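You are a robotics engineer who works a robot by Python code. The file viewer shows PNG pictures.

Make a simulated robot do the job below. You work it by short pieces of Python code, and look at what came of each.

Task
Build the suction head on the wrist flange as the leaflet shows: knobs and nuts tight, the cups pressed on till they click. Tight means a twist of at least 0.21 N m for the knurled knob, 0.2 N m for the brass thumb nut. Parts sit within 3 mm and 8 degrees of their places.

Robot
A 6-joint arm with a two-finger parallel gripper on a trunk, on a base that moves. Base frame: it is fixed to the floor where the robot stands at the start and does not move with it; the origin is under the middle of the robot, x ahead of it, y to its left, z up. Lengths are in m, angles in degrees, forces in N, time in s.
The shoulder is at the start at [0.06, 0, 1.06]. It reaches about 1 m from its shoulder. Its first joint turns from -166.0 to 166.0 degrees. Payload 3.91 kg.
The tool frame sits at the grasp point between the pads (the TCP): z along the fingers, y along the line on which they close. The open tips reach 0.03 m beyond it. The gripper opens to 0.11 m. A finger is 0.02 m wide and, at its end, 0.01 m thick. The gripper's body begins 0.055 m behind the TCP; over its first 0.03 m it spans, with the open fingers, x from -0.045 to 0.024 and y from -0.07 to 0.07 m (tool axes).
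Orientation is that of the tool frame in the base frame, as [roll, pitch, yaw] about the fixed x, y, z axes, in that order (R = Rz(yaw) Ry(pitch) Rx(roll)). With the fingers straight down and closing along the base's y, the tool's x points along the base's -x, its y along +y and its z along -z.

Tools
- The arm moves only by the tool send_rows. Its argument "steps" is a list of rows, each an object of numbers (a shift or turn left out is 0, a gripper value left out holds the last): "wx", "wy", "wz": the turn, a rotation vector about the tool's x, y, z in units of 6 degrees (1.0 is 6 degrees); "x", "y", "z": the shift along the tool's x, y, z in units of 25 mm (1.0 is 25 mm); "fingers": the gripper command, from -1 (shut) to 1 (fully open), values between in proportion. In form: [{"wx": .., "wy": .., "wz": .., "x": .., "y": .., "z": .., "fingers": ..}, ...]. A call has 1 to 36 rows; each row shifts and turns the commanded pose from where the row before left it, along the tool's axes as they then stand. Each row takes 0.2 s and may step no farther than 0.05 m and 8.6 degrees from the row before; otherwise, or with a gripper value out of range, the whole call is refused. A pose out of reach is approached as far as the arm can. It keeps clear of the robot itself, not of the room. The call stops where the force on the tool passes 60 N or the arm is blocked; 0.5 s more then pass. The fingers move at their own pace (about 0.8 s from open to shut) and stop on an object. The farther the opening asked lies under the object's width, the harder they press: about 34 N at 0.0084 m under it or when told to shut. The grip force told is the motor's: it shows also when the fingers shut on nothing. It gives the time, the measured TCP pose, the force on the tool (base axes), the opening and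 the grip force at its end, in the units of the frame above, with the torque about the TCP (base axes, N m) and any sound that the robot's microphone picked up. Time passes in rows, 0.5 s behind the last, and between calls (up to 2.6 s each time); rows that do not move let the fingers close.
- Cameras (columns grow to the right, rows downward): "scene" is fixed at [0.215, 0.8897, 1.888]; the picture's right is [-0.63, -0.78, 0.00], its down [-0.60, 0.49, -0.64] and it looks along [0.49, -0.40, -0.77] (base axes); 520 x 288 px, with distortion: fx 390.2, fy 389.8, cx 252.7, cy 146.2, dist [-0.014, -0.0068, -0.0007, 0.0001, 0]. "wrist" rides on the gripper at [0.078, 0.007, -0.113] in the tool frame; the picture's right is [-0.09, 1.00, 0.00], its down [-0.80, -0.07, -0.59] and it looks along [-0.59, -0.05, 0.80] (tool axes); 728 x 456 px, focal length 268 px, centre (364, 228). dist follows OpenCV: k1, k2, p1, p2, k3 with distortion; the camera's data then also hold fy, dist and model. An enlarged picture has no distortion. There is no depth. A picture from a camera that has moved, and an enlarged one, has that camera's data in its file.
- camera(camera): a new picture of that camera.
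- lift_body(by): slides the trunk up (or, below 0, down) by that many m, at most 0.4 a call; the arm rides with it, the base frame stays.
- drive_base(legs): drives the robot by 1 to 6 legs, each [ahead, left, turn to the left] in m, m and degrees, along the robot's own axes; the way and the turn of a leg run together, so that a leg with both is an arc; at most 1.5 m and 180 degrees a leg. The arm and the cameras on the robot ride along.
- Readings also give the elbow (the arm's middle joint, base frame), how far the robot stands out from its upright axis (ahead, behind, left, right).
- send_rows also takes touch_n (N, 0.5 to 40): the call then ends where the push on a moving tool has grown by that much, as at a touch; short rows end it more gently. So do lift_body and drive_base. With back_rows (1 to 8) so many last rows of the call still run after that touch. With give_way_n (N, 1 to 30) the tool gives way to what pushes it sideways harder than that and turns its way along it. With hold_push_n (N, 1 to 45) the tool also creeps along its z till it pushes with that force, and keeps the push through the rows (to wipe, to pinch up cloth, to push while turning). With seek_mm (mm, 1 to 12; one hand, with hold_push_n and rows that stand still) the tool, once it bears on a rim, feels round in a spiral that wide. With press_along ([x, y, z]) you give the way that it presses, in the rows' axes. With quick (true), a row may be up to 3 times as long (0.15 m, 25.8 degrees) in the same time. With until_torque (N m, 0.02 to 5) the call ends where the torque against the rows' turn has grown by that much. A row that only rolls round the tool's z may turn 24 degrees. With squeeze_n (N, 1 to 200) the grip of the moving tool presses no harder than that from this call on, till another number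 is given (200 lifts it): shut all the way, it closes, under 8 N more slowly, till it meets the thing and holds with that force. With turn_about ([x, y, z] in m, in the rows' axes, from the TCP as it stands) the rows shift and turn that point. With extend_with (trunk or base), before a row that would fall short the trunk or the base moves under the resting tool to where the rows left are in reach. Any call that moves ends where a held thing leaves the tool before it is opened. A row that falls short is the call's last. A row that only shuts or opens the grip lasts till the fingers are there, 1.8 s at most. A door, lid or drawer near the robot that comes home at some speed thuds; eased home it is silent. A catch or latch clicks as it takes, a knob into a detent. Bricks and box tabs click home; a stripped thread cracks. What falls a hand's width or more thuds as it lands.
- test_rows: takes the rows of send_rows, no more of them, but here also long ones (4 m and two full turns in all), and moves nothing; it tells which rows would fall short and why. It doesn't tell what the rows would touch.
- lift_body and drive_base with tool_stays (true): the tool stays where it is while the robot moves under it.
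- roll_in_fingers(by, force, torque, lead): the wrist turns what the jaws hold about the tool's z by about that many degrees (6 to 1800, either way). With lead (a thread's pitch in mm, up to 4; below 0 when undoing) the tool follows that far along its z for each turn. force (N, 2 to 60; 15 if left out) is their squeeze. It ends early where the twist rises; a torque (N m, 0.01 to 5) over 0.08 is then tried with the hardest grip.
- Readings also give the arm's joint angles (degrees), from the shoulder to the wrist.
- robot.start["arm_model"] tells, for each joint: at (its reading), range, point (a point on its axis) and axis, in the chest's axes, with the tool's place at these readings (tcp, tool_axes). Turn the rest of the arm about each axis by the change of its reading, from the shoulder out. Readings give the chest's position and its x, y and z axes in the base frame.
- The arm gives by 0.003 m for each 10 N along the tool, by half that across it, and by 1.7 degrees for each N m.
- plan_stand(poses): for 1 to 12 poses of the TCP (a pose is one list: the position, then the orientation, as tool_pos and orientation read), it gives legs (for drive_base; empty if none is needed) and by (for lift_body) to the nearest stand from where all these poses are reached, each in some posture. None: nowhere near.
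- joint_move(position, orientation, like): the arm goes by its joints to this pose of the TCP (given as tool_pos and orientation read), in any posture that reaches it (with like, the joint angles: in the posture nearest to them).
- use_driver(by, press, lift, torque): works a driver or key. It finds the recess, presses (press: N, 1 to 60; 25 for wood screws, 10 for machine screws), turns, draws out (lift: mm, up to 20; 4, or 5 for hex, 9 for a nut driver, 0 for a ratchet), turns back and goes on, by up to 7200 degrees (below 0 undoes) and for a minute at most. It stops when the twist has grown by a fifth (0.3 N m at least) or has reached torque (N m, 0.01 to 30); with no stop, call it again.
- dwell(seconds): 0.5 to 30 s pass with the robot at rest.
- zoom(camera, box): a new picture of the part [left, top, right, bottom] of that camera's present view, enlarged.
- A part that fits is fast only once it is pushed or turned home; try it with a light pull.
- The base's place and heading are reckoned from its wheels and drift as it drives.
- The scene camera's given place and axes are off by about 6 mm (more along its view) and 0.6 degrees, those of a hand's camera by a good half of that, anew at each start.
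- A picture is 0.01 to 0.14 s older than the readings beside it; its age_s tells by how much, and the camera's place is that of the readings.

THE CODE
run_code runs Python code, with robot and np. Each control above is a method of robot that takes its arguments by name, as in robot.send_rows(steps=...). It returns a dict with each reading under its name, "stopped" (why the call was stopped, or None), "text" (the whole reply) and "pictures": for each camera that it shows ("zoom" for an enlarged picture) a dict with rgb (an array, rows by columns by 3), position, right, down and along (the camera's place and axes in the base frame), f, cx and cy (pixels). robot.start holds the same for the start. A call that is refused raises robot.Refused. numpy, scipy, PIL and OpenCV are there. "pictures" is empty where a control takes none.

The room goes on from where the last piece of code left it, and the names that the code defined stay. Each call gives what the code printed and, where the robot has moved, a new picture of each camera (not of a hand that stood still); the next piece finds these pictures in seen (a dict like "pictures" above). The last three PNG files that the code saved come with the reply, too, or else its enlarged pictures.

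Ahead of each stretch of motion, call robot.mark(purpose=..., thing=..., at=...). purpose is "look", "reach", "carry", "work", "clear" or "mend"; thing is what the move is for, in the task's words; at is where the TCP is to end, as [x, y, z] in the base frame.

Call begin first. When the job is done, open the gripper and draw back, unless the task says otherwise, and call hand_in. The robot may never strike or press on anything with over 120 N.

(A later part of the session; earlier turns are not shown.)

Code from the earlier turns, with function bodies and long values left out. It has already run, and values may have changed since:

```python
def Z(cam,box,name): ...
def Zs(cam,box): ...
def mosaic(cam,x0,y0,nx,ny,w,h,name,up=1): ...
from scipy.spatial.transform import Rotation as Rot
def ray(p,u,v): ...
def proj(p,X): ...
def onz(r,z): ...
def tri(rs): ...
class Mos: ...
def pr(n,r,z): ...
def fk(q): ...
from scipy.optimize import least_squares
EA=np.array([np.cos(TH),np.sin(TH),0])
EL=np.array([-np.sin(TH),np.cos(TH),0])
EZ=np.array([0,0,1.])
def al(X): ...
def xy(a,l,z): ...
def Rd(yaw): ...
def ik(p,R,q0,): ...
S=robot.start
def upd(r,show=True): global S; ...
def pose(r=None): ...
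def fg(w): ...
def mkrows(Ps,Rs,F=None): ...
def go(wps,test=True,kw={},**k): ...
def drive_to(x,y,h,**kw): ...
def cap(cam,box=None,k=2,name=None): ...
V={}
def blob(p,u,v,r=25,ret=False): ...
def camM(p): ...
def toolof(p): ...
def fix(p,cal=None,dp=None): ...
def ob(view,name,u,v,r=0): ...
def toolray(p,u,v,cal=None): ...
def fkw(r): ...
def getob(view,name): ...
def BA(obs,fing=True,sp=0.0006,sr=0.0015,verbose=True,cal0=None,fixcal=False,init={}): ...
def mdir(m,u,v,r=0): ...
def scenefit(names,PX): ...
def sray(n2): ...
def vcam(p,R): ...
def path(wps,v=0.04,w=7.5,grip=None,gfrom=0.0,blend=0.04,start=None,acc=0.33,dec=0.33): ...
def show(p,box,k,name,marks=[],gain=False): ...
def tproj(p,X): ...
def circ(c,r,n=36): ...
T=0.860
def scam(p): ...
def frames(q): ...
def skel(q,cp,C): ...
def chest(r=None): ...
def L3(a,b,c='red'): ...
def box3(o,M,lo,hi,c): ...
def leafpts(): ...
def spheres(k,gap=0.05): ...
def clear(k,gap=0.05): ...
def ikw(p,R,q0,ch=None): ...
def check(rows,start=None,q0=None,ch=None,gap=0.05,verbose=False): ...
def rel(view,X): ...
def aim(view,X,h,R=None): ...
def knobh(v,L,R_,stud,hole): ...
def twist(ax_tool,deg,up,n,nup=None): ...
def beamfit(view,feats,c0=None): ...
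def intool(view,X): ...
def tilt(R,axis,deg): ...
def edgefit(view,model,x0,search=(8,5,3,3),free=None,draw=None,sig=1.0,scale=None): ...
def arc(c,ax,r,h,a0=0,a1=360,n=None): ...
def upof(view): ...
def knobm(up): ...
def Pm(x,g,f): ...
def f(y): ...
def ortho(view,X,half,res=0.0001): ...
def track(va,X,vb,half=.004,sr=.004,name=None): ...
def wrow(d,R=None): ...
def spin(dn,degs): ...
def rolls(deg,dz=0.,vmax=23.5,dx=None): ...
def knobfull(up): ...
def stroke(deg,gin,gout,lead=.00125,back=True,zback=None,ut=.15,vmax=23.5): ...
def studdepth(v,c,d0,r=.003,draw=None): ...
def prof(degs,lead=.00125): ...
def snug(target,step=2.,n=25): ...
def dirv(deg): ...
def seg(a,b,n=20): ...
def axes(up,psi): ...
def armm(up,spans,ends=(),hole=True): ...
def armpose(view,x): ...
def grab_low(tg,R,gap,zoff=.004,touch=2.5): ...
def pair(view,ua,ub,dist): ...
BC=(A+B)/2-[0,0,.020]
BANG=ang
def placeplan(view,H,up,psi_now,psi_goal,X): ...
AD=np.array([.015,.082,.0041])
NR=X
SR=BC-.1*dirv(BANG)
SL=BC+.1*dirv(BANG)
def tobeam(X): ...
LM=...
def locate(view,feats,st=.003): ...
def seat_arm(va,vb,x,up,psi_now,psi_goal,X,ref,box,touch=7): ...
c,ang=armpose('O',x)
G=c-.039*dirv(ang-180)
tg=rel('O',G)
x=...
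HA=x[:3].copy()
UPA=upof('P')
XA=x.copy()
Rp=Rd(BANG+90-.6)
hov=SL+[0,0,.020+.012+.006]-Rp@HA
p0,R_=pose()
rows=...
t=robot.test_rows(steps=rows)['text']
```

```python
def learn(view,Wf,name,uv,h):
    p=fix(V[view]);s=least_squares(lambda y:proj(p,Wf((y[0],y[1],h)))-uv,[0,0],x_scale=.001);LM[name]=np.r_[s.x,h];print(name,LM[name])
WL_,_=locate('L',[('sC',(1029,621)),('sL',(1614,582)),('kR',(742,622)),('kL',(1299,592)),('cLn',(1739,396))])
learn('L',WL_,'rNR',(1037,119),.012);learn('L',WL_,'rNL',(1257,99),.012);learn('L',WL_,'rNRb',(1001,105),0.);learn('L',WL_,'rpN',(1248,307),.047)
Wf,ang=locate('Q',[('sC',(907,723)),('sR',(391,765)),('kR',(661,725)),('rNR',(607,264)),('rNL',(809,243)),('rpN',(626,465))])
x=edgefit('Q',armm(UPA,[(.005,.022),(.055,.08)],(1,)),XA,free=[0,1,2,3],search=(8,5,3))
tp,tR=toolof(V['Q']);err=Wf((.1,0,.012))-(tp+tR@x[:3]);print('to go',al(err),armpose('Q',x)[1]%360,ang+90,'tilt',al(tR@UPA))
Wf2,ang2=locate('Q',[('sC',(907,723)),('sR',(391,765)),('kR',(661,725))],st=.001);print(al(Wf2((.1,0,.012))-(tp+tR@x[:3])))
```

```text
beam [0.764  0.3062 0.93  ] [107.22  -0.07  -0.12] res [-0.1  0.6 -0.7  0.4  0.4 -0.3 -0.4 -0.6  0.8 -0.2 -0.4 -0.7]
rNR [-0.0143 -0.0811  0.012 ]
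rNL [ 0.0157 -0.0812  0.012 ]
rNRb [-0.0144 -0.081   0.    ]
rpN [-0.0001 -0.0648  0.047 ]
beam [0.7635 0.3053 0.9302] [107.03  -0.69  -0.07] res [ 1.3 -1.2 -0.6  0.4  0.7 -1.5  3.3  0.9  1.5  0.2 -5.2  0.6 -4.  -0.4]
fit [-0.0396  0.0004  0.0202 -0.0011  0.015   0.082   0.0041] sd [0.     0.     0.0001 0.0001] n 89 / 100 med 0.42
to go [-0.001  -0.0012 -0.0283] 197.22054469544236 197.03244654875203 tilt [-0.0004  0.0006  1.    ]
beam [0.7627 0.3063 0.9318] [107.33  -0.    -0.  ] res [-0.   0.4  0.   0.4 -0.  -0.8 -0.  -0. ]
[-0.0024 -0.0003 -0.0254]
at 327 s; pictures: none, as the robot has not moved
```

```python
FV={'H':[('sR',(195.5,540)),('sL',(1625,384)),('kR',(544,488)),('kL',(1240,424)),('cRn',(26,353)),('cLn',(1787,140))],
'L':[('sC',(1029,621)),('sL',(1614,582)),('kR',(742,622)),('kL',(1299,592)),('cLn',(1739,396)),('rNR',(1037,119)),('rNL',(1257,99)),('rpN',(1248,307)),('bolt1',(597,188)),('bolt2',(1268,140))],
'N':[('sC',(1102,717)),('sL',(1793,661)),('kR',(765,718)),('kL',(1415,676)),('rNR',(1125,134)),('rNL',(1396,106)),('rpN',(1416,377)),('sR',(451,766)),('bolt1',(588,211))],
'Q':[('sC',(907,723)),('sR',(391,765)),('kR',(661,725)),('rNR',(607,264)),('rNL',(809,243)),('rpN',(626,465))]}
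LM['bolt1']=np.array([-.069,-.058,-.062]);LM['bolt2']=np.array([.069,-.058,-.062])
def Wx(x,L):
    R=Rot.from_rotvec([x[4],x[5],0]).as_matrix();return x[:3]+R@(L[0]*dirv(np.degrees(x[3]))+L[1]*dirv(np.degrees(x[3])-90)+L[2]*EZ)
def joint(FV,freeL,st=.003):
    vs=list(FV);cams={v:fix(V[v]) for v in vs}
    def un(y):
        D=dict(LM)
        for i,n in enumerate(freeL): D[n]=y[3*i:3*i+3]
        return D,y[3*len(freeL):].reshape(-1,6)
    def f(y):
        D,X=un(y);res=[]
        for v,x in zip(vs,X):
            res+=[(proj(cams[v],Wx(x,D[n]))-uv)/cams[v]['f']*1000 for n,uv in FV[v]]+[x[4:]/st]
        return np.concatenate(res+[(D[n]-LM[n])/.01 for n in freeL])
    s=least_squares(f,np.r_[np.ravel([LM[n] for n in freeL]),np.tile(np.r_[BC,np.radians(BANG),0,0],len(vs))],x_scale=.001)
    D,X=un(s.x);print('rms',np.sqrt(np.mean(s.fun**2)).round(2),np.abs(s.fun).max().round(1))
    for n in freeL: print(n,D[n])
    for v,x in zip(vs,X): print(v,al(x[:3]),np.degrees(x[3:]).round(2))
    return D,dict(zip(vs,X))
D,XV=joint(FV,['kR','kL','rNR','rNL','rpN','bolt1','bolt2','cRn','cLn']);LM.update(D)
Wf=lambda L:Wx(XV['Q'],np.array(L));ang=np.degrees(XV['Q'][3])
print('to go',al(Wf((.1,0,.012))-(tp+tR@x[:3])))
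```

```text
rms 0.36 1.0
kR [-0.0498 -0.0006  0.015 ]
kL [0.0501 0.001  0.0151]
rNR [-0.0144 -0.0811  0.0121]
rNL [ 0.0157 -0.0811  0.0118]
rpN [ 0.0007 -0.0643  0.0462]
bolt1 [-0.0681 -0.0598 -0.0635]
bolt2 [ 0.069  -0.0582 -0.062 ]
cRn [-0.1249 -0.0236 -0.    ]
cLn [ 0.125  -0.0238 -0.0003]
H [0.7633 0.3077 0.9318] [107.14  -0.06   0.  ]
L [0.764  0.3063 0.9298] [107.24   0.05  -0.05]
N [0.764  0.3078 0.9328] [107.4   -0.03   0.11]
Q [0.7633 0.3057 0.9311] [107.16  -0.1   -0.1 ]
to go [-0.0015 -0.0009 -0.0264]
at 327 s; pictures: none, as the robot has not moved
```

```python
tg,Rg=placeplan('Q',x[:3],UPA,armpose('Q',x)[1],ang+90,Wf((.1,0,.012)))
rows=path([(tg+[0,0,.023],Rg)],v=.006,acc=.6,dec=.6)
rows+=[wrow([0,0,-.002],Rg)]*3+[wrow([0,0,-.0035],Rg)]*3+[wrow([0,0,-.002],Rg)]*7
r=upd(robot.send_rows(steps=rows,touch_n=9));print('goal z',tg[2])
V['R']=cap('wrist',[0,60,450,290],4,'s.png')
```

```text
t 330.7 stop stopped in row 14: the force on the tool changed by as much as was asked; the commanded pose now lies on the row's line, as far along as the tool got pos [0.573, 0.5984, 0.9647] ori [179.7, 0.4, -163.1] F [-1.8, 2.4, -1.1] Tq [0.04, 0.1, 0.05] gap 0.0294 33.9 q [-62.8, 41.2, 0.0, 83.5, -0.1, 54.7, 62.3]
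  > joints allow a turn about the tool's z of: [110.0, -230.0]
  > stopped in row 14: the force on the tool changed by as much as was asked; the commanded pose now lies on the row's line, as far along as the tool got
goal z 0.9639604417328362
at 331 s; pictures: scene, wrist, s.png
```

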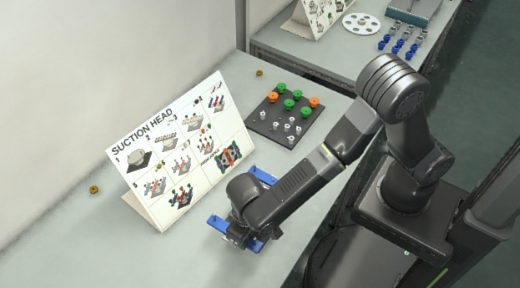

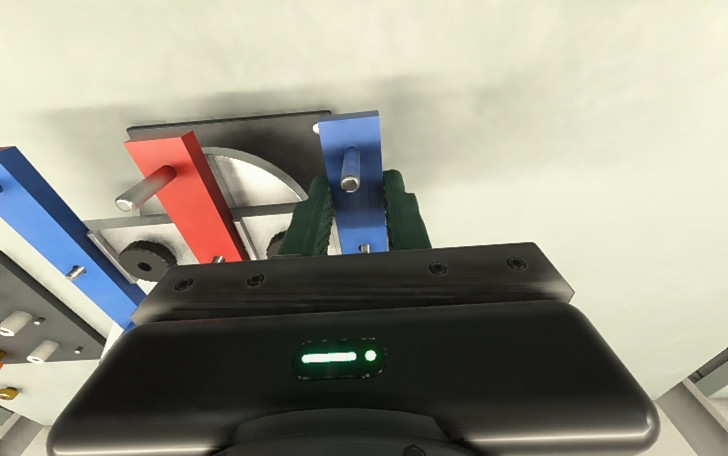

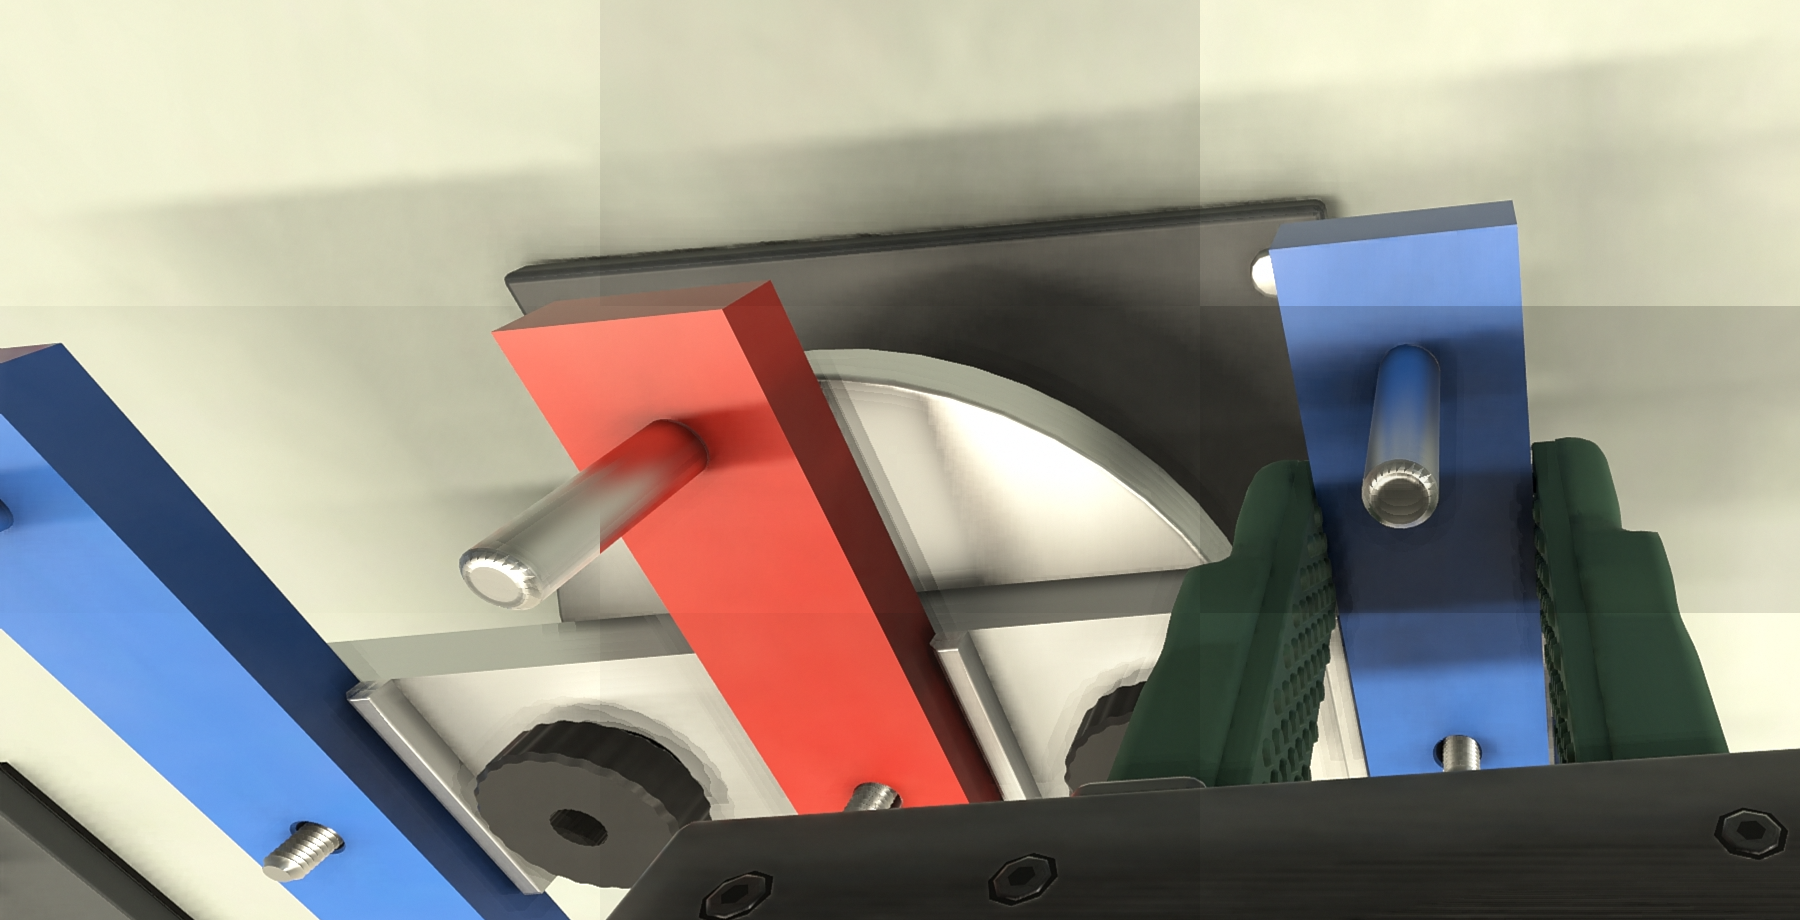

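```python
p0,R_=pose()
G=np.r_[NR[:2],.893]
rows=[{'fingers':fg(.042)}]+path([(p0+[0,0,.09],None),(xy(.80,.02,1.05),Rd(197)),(G+[0,0,.09]-.04*EA+.02*EL,None),(G+[0,0,.05],None)],v=.048,blend=.10,grip=.045,gfrom=.3)
check(rows);t=robot.test_rows(steps=rows)['text'];print(t);assert 'every row' in t
robot.mark(purpose='clear',thing='blue cross arm',at=[float(v) for v in p0+[0,0,.08]])
upd(robot.send_rows(steps=rows[:1]),False)
robot.mark(purpose='reach',thing='brass thumb nut',at=[float(v) for v in G])
r=upd(robot.send_rows(steps=rows[1:]))
V['S']=cap('wrist',[300,125,420,200],6,'s.png')
V['Ss']=cap('scene',[210,160,310,260],9,'s2.png')
```

```text
rows 23 leaf/wall/table [(0.127, 'finger', 14), (0.121, 'wrist', 22), (0.133, 'body', 22)] ik 0.0 dq 9.9 q [ 14.  68.   0.  34.   0.  78. -14.]
every row is in reach
t 337.4 stop None pos [1.1344, 0.075, 0.9425] ori [180.0, -0.5, -163.1] F [0.2, 0.4, 0.1] Tq [0.03, 0.02, -0.01] gap 0.0455 0.0 q [13.5, 67.0, 0.0, 35.3, -0.1, 77.9, -14.0]
  > joints allow a turn about the tool's z of: [180.0, -150.0]
at 337 s; pictures: scene, wrist, s.png, s2.png
```

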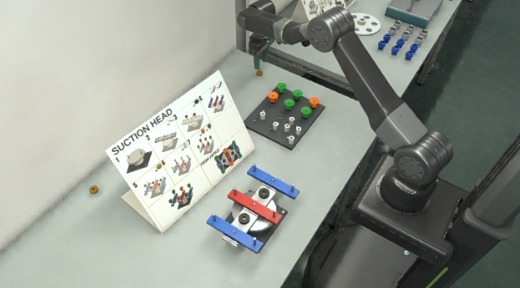

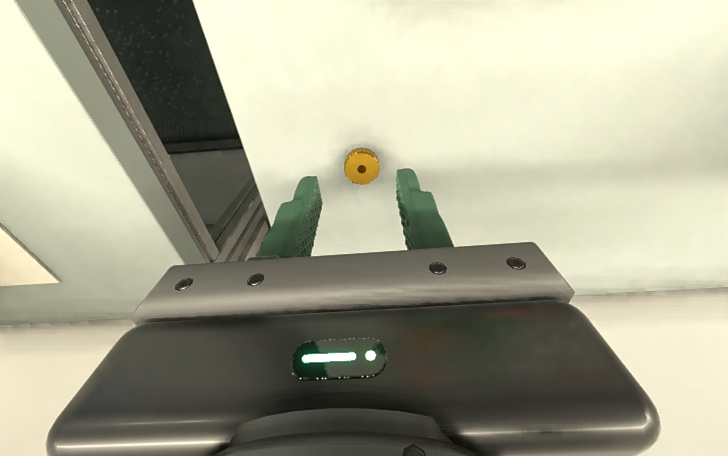

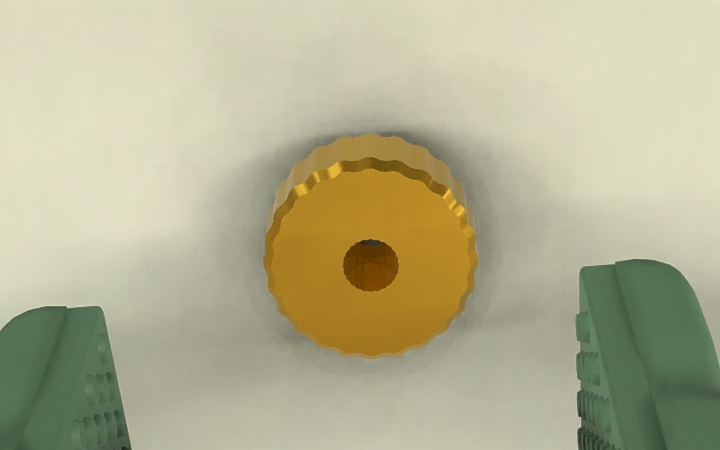

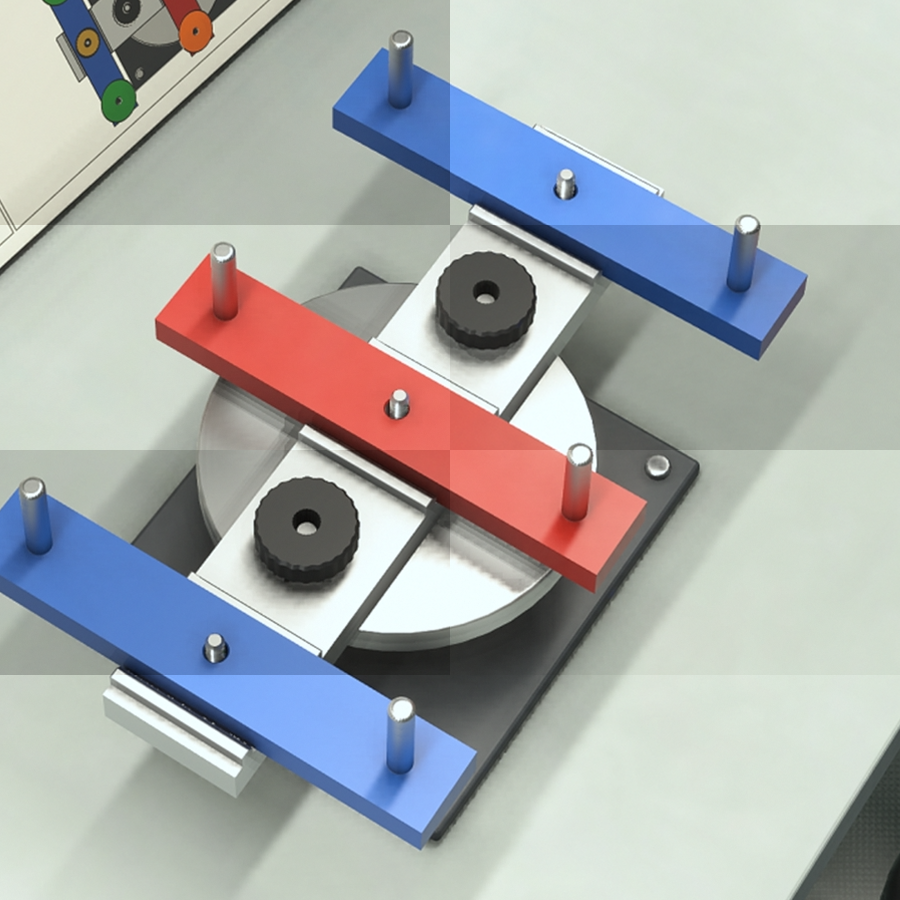

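```python
print(LM)
a_=cap('wrist',None,2,'w.png'); b_=cap('scene',None,2,'s.png')
```

```text
{'sR': array([-0.1 ,  0.  ,  0.02]), 'sC': array([0.  , 0.  , 0.02]), 'sL': array([0.1 , 0.  , 0.02]), 'kR': array([-0.0498, -0.0006,  0.015 ]), 'kL': array([0.0501, 0.001 , 0.0151]), 'cRn': array([-0.1249, -0.0236, -0.    ]), 'cLn': array([ 0.125 , -0.0238, -0.0003]), 'cRf': array([-0.125,  0.024,  0.   ]), 'cLf': array([0.125, 0.024, 0.   ]), 'rNR': array([-0.0144, -0.0811,  0.0121]), 'rNL': array([ 0.0157, -0.0811,  0.0118]), 'rNRb': array([-0.0144, -0.081 ,  0.    ]), 'rpN': array([ 0.0007, -0.0643,  0.0462]), 'bolt1': array([-0.0681, -0.0598, -0.0635]), 'bolt2': array([ 0.069 , -0.0582, -0.062 ])}
at 337 s; pictures: w.png, s.png
```

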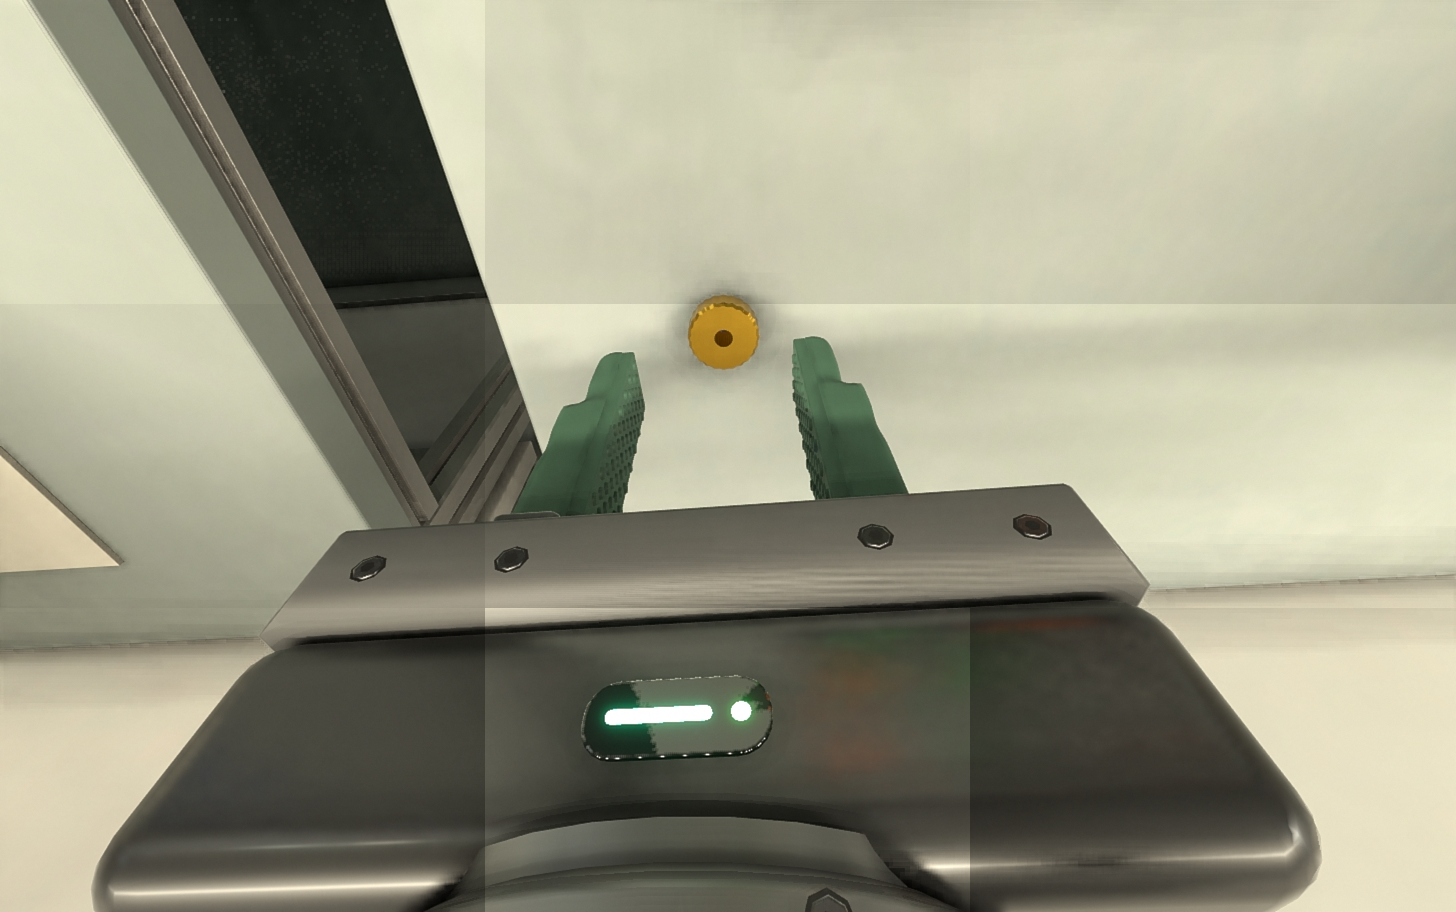

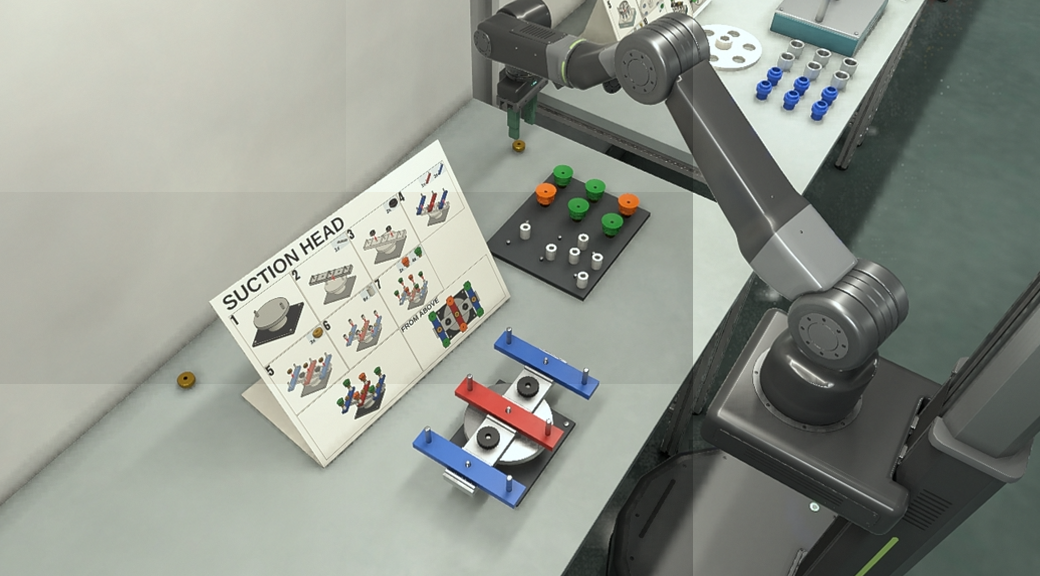

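```python
a_=cap('scene',[135,120,250,220],6,'leaf.png')
V['S']=cap('wrist',[300,125,420,200],6,'nutS.png')
print(upof('S'), pose())
```

```text
[ 0.0048  0.0004 -1.    ] (array([1.1344, 0.075 , 0.9425]), array([[-0.9568, -0.2907, -0.0083],
       [-0.2907,  0.9568, -0.0025],
       [ 0.0087,  0.    , -1.    ]]))
at 337 s; pictures: leaf.png, nutS.png
```

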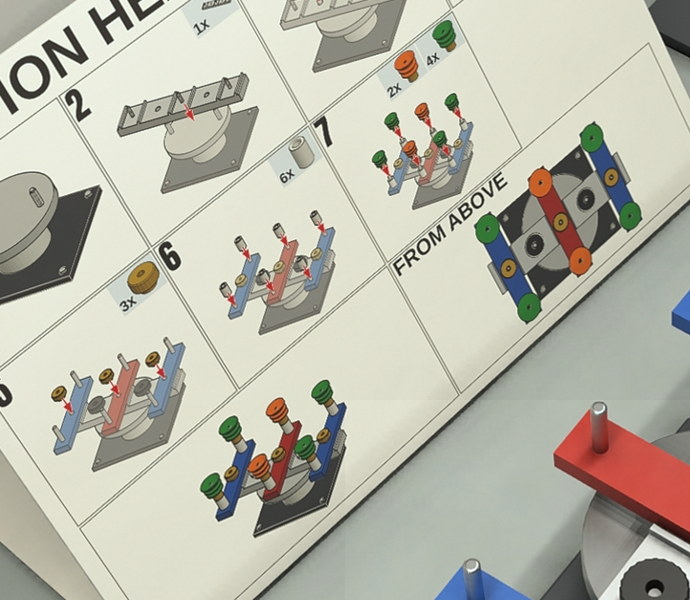

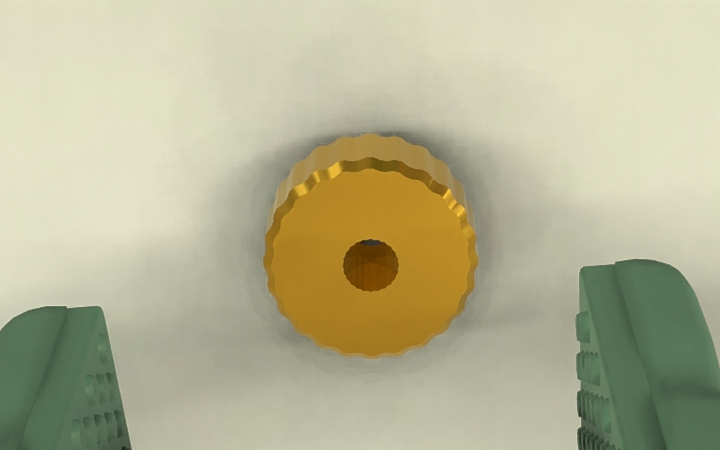

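```python
up=upof('S');tp,tR=toolof(V['S'])
o,d=toolray(V['S'],371,265)
for ztop in (0.872,0.876):
    c0=intool('S',onz(ray(fix(V['S']),371,265),ztop))
    x=edgefit('S',knobfull(up),[*c0,.0033,.0128,.009],free=[0,1,3,4,5],draw='fit.png')
    print(ztop,al(tp+tR@x[:3]))
show(V['S'],[330,225,410,305],8,'hole.png',gain=99)
```

```text
fit [-0.0064  0.0015  0.0711  0.0034  0.0131  0.0093] sd [0.     0.     0.     0.     0.0001] n 177 / 181 med 0.49
0.872 [ 1.1128 -0.2568  0.872 ]
fit [-0.0047  0.0017  0.0671  0.0033  0.0128  0.0091] sd [0.     0.     0.     0.     0.0001] n 177 / 181 med 0.48
0.876 [ 1.1111 -0.2567  0.876 ]
at 337 s; pictures: fit.png, hole.png
```

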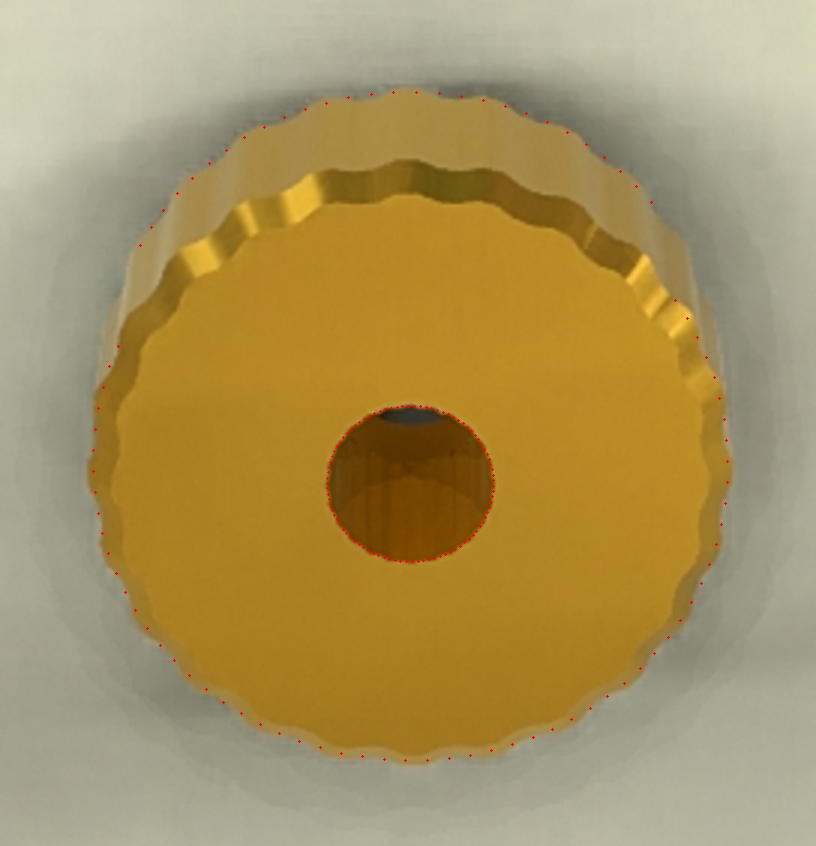

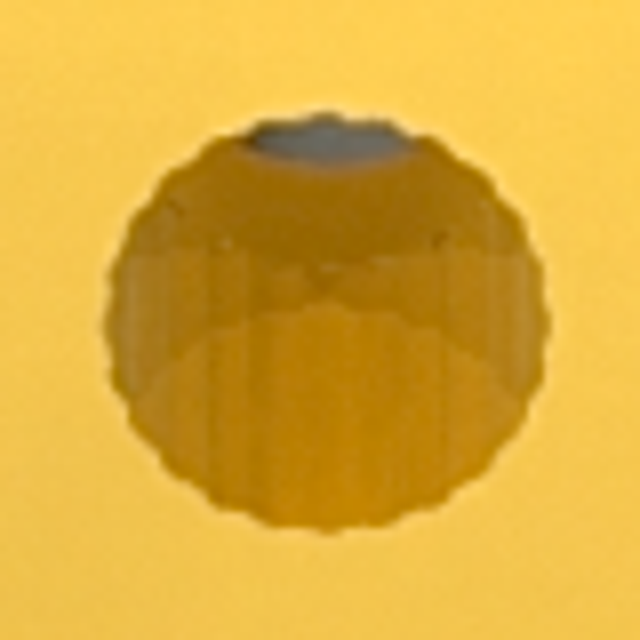

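```python
Xn=xy(1.1124,-0.2568,0.8922)
tgt=rel('S',Xn)
robot.mark(purpose='reach',thing='brass thumb nut',at=[float(v) for v in tgt])
go([(tgt+[0,0,.025],Rd(197)),(tgt,None)],v=.02,blend=.012)
V['S1']=cap('wrist',[300,150,420,260],6,'n1.png')
up=upof('S1');tp,tR=toolof(V['S1'])
c0=intool('S1',xy(1.1124,-0.2568,0.873))
x=edgefit('S1',lambda x:knobm(up)(x),[*c0,.0033,.013,.0093],search=(14,8,4,3),free=[0,1,2,5],draw='fit.png')
print(al(tp),al(tp+tR@x[:3]))
```

```text
t 339.1 stop None pos [1.1392, 0.079, 0.8906] ori [-179.8, 0.3, -163.1] F [-0.3, -0.1, 0.0] Tq [0.0, -0.01, -0.02] gap 0.0455 0.1 q [13.2, 70.9, 0.0, 35.8, 0.0, 72.9, -13.7]
  > joints allow a turn about the tool's z of: [180.0, -150.0]
fit [-0.0125 -0.0021  0.0377  0.0033  0.013   0.0199] sd [0.0005 0.0001 0.0008 0.0004] n 82 / 147 med 1.21
[ 1.1122 -0.2565  0.8893] [ 1.1248 -0.2587  0.8517]
at 339 s; pictures: scene, wrist, n1.png, fit.png
```

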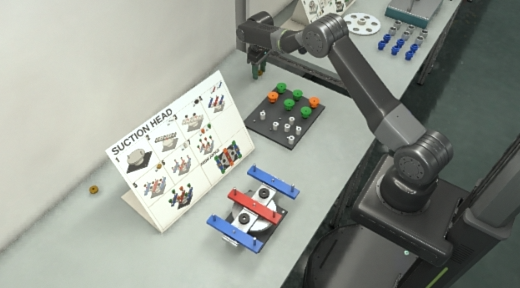

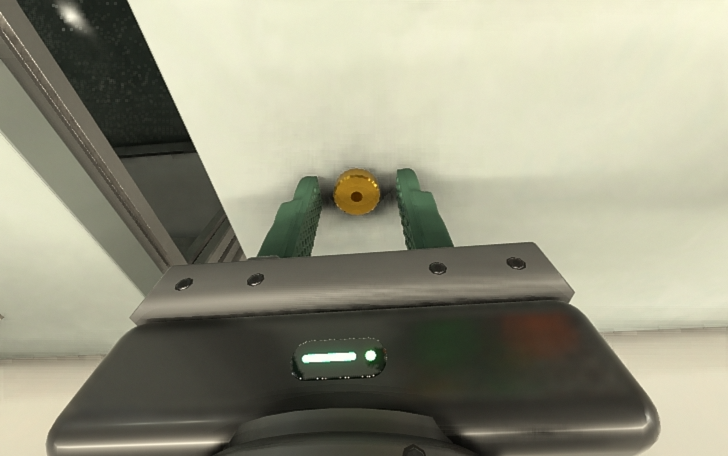

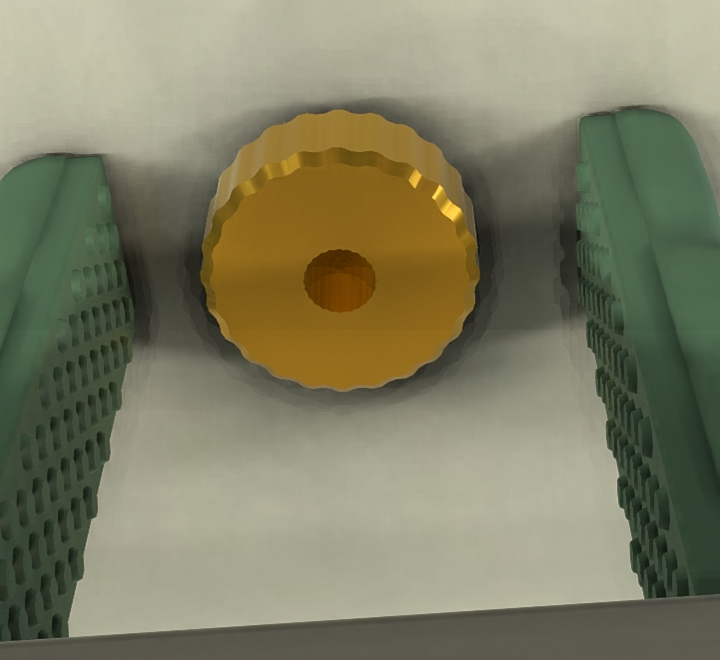

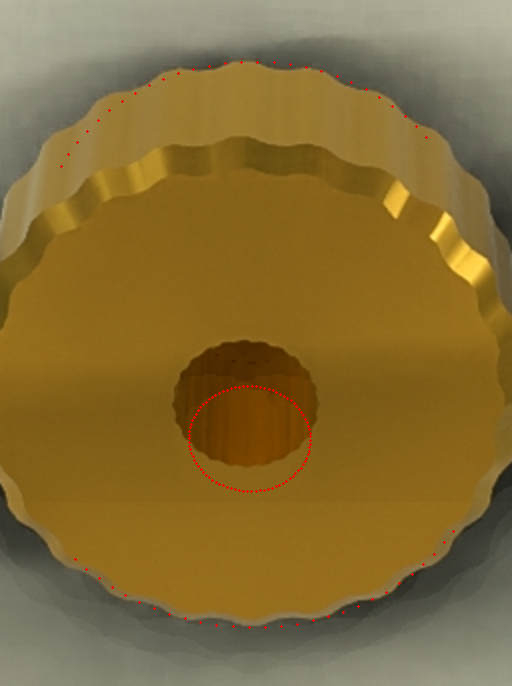

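```python
def nutfit(v,uv,z0,up=None,draw='fit.png',r=.013,full=True):
    up=upof(v) if up is None else up
    o,d=toolray(V[v],*uv);c0=o+d*(z0-o[2])/d[2]
    m=knobfull(up) if full else knobm(up)
    x=edgefit(v,m,[*c0,.0034,r,.0092],search=(6,4,3,3),free=[0,1,2,3,5],draw=draw)
    tp,tR=toolof(V[v]);print('nut top in tool',x[:3],'world',al(tp+tR@x[:3]));return x
x1=nutfit('S1',(340,281),.02)
x0_=nutfit('S',(371,265),.07,draw=None)
print(al(toolof(V['S'])[0]),al(toolof(V['S1'])[0]))
```

```text
fit [ 0.0012 -0.0005  0.0175  0.0034  0.013   0.0089] sd [0.0001 0.     0.0002 0.     0.0001] n 177 / 181 med 0.5
nut top in tool [ 0.0012 -0.0005  0.0175] world [ 1.111  -0.257   0.8718]
fit [-0.0061  0.0015  0.0704  0.0034  0.013   0.0093] sd [0.0001 0.     0.0003 0.     0.0001] n 177 / 181 med 0.48
nut top in tool [-0.0061  0.0015  0.0704] world [ 1.1125 -0.2568  0.8727]
[ 1.1067 -0.2584  0.9431] [ 1.1122 -0.2565  0.8893]
at 339 s; pictures: fit.png
```

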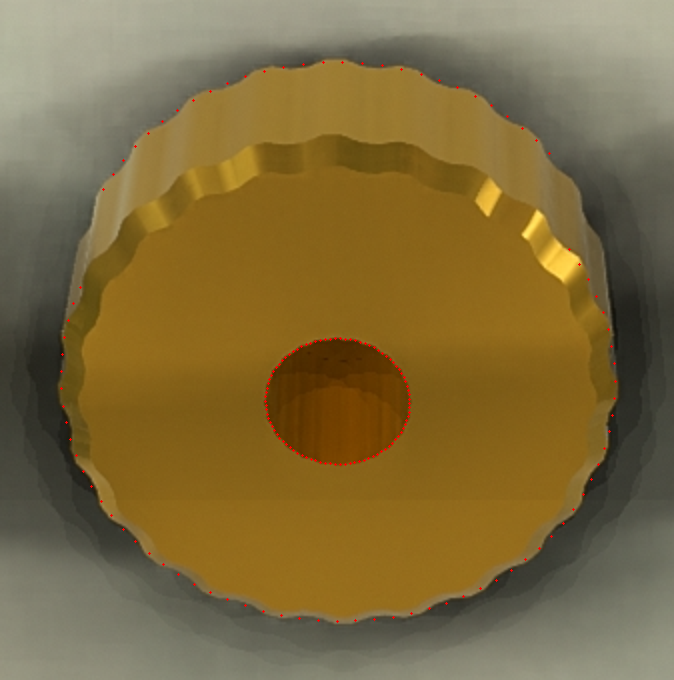

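```python
upd(robot.send_rows(steps=[{'fingers':-1}]))
print(al(SR),al(SL),al(BC))
p0,R0_=pose()
for yaw in (287,330):
    hov=np.array([SR[0],SR[1],1.020])
    wps=[(p0+[0,0,.05],Rd(200)),(xy(0.93,-0.17,1.02),Rd(197+(yaw-197)*.55)),(hov,Rd(yaw))]
    rows=path(wps,v=.04,w=7.5,acc=.2)
    check(rows,gap=.026)
```

```text
t 340.0 stop None pos [1.1394, 0.079, 0.8906] ori [-179.9, 0.1, -163.1] F [0.1, 0.0, 0.4] Tq [-0.04, 0.01, -0.04] gap 0.025 33.8 q [13.2, 71.0, 0.0, 35.6, 0.1, 73.2, -13.8]
  > mean force: [-0.02, -0.34, 0.24]
  > joints allow a turn about the tool's z of: [180.0, -150.0]
[0.7638 0.2076 0.9318] [0.7629 0.4076 0.9318] [0.7634 0.3076 0.9318]
rows 22 leaf/wall/table [(0.113, 'finger', 15), (0.118, 'wrist', 0), (0.086, 'body', 0)] ik 0.0 dq 8.3 q [-44.  25.   0. 100.  -0.  55. -47.]
rows 25 leaf/wall/table [(0.11, 'finger', 17), (0.118, 'wrist', 0), (0.086, 'body', 0)] ik 0.0 dq 7.0 q [-44.  25.   0. 100.  -0.  55. -90.]
at 340 s; pictures: scene, wrist
```

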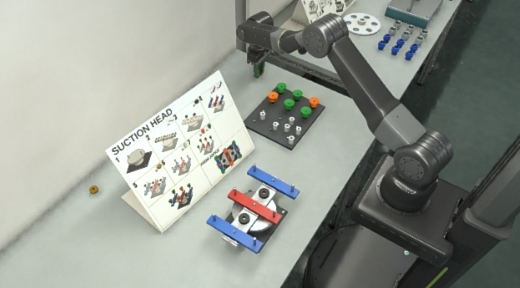

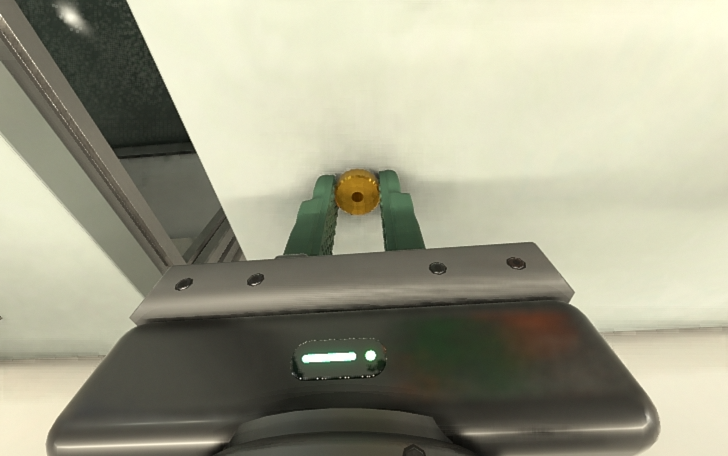

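```python
p0,R0_=pose()
hov=np.array([SR[0],SR[1],1.020])
robot.mark(purpose='carry',thing='brass thumb nut',at=[float(SR[0]),float(SR[1]),0.978])
go([(p0+[0,0,.055],Rd(200)),(xy(0.90,-0.13,1.02),Rd(240)),(hov,Rd(287))],v=.04,w=7.5,acc=.2)
V['A']=cap('wrist',[300,125,420,235],6,'a.png')
V['Aw']=cap('wrist',[200,40,520,260],3,'aw.png')
```

```text
t 342.1 stop stopped in row 9: the held thing left the tool; the commanded pose is now the measured one pos [1.0197, 0.105, 0.9816] ori [180.0, 0.3, -140.3] F [0.4, -0.2, -0.2] Tq [0.0, 0.02, 0.0] gap 0.0 26.2 q [10.0, 48.9, 0.0, 65.3, 0.1, 65.5, -33.4]
  > joints allow a turn about the tool's z of: [200.0, -140.0]
  > stopped in row 9: the held thing left the tool; the commanded pose is now the measured one
STOPPED stopped in row 9: the held thing left the tool; the commanded pose is now the measured one
at 343 s; pictures: scene, wrist, a.png, aw.png
```

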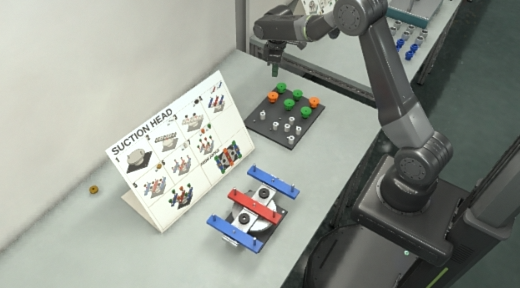

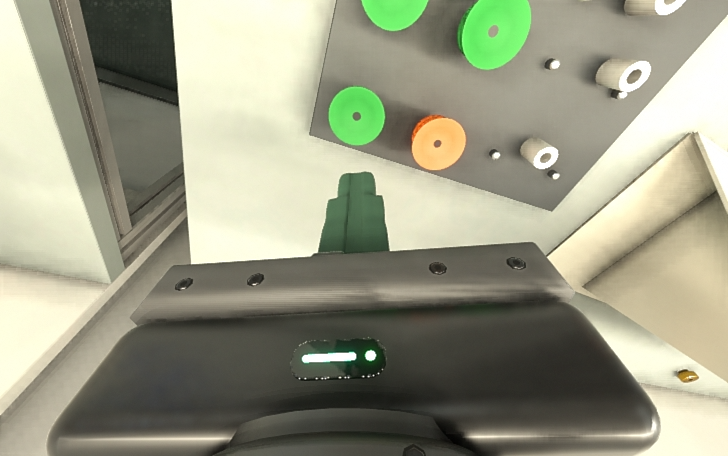

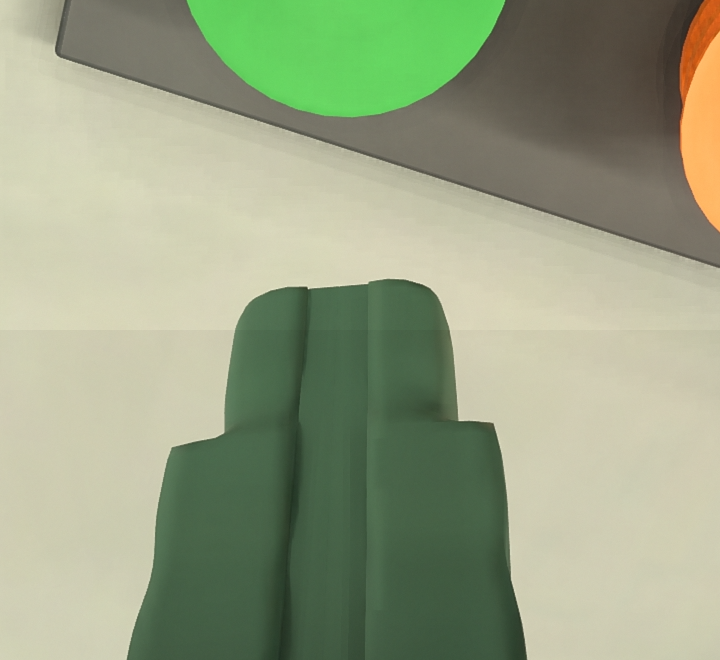

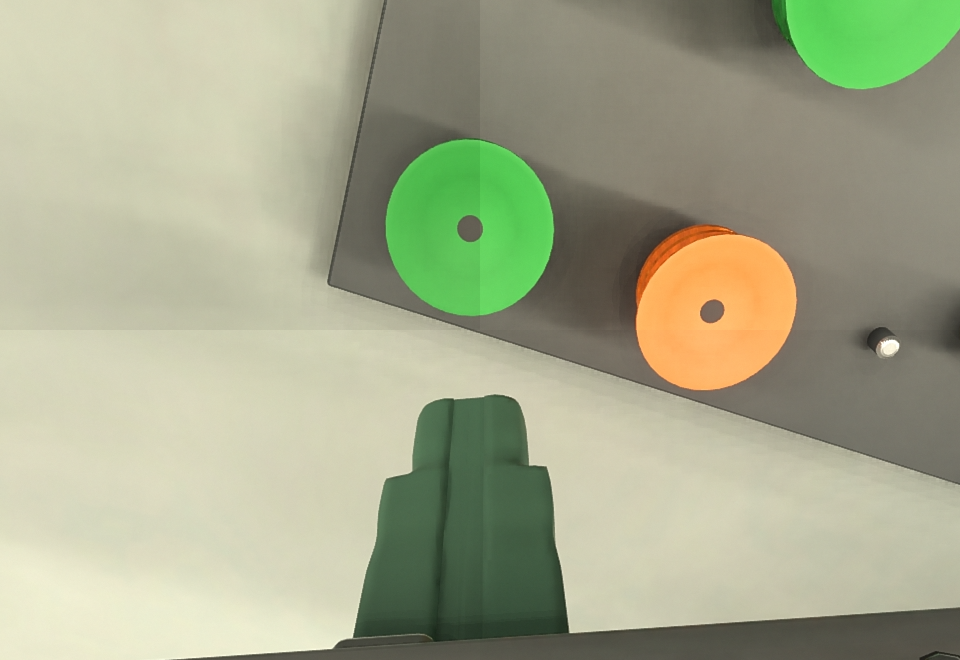

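```python
print(S['text'])
a_=cap('scene',[180,0,400,150],4,'s.png')
b_=cap('wrist',None,2,'w.png')
```

```text
t: 342.1
tool_pos: [1.0197, 0.105, 0.9816]
orientation: [180.0, 0.3, -140.3]
wrist_force: [0.4, -0.2, -0.2]
ft_torque: [0.0, 0.02, 0.0]
finger_gap: 0.0
finger_force: 26.2
joint angles: [10.0, 48.9, 0.0, 65.3, 0.1, 65.5, -33.4]
elbow: [0.7024, 0.1366, 1.3816]
joints allow a turn about the tool's z of: [200.0, -140.0]
trunk travel left (down, up): [-0.475, 0.065]
robot x, y, heading: [0.3548, 0.0876, 16.4]
stands out: [0.7, 0.28, 0.28, 0.28]
chest position: [0.3582, 0.0874, 1.0601]
chest axes: [[0.9595, 0.2816, -0.0027], [-0.2816, 0.9595, 0.0009], [0.0028, -0.0001, 1.0]]
stopped in row 9: the held thing left the tool; the commanded pose is now the measured one
at 344 s; pictures: s.png, w.png
```

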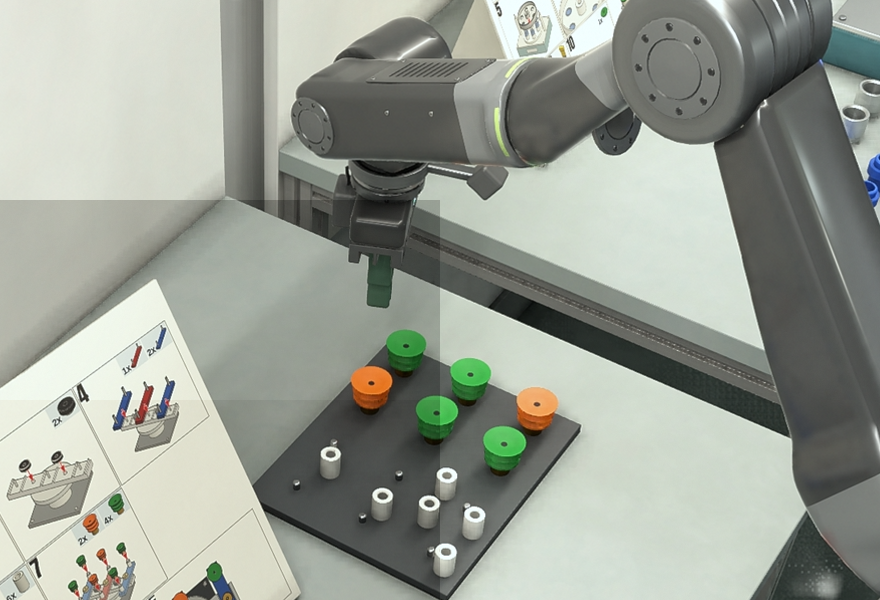

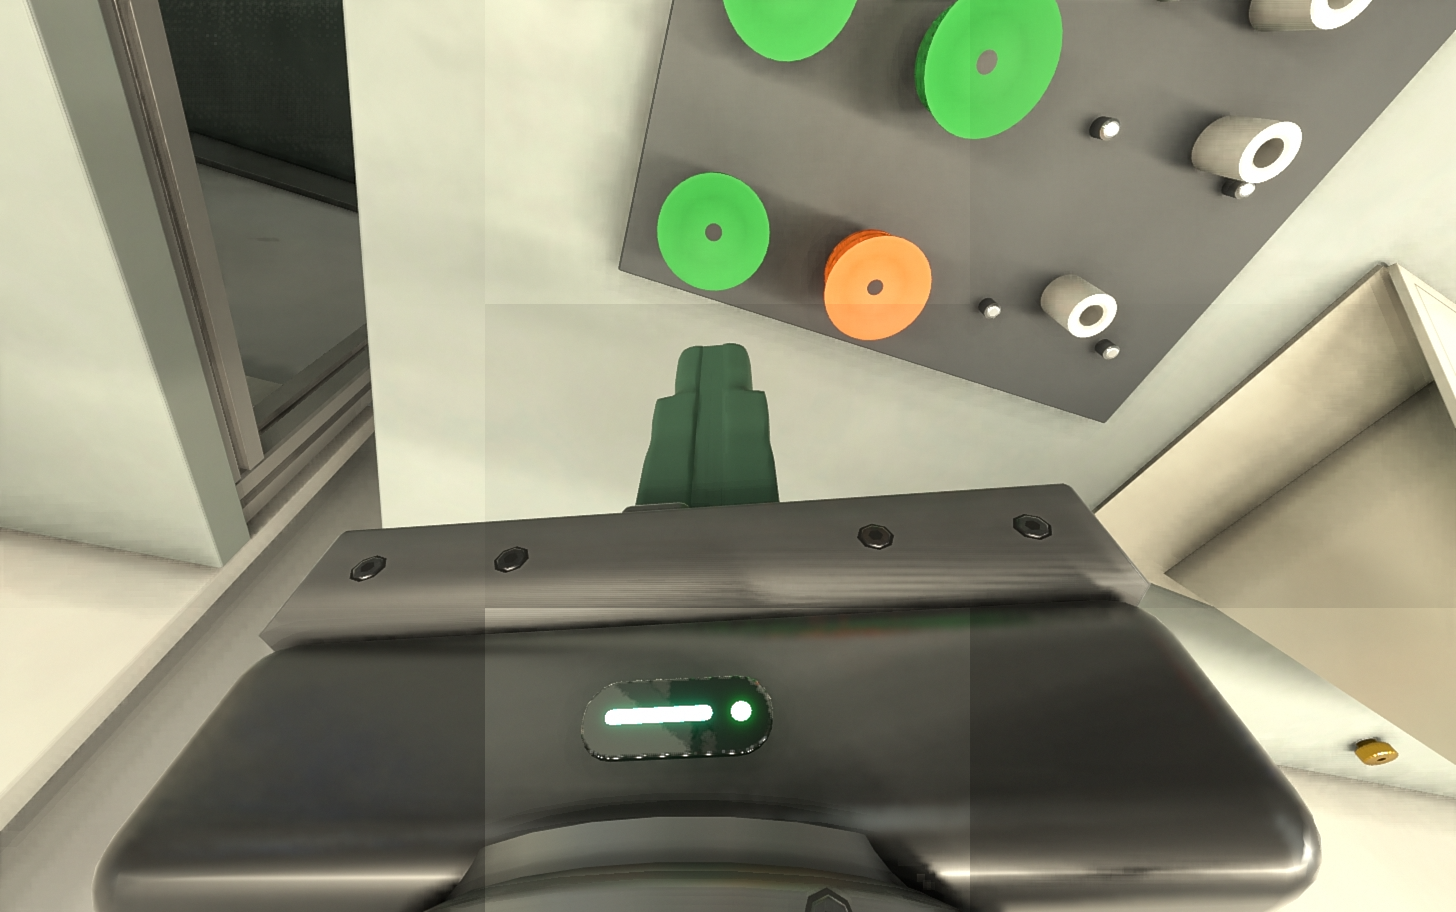

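```python
a_=cap('scene',None,3,'s.png')
b_=cap('scene',[225,35,320,100],6,'s2.png')
sp=scam(b_)
for X in [xy(1.112,-.257,.866),pose()[0]]: print(proj(sp,X))
c_=cap('wrist',[560,280,728,456],4,'w2.png')
```

```text
[202.0429 234.5782]
[297.8649 201.4021]
at 344 s; pictures: s.png, s2.png, w2.png
```

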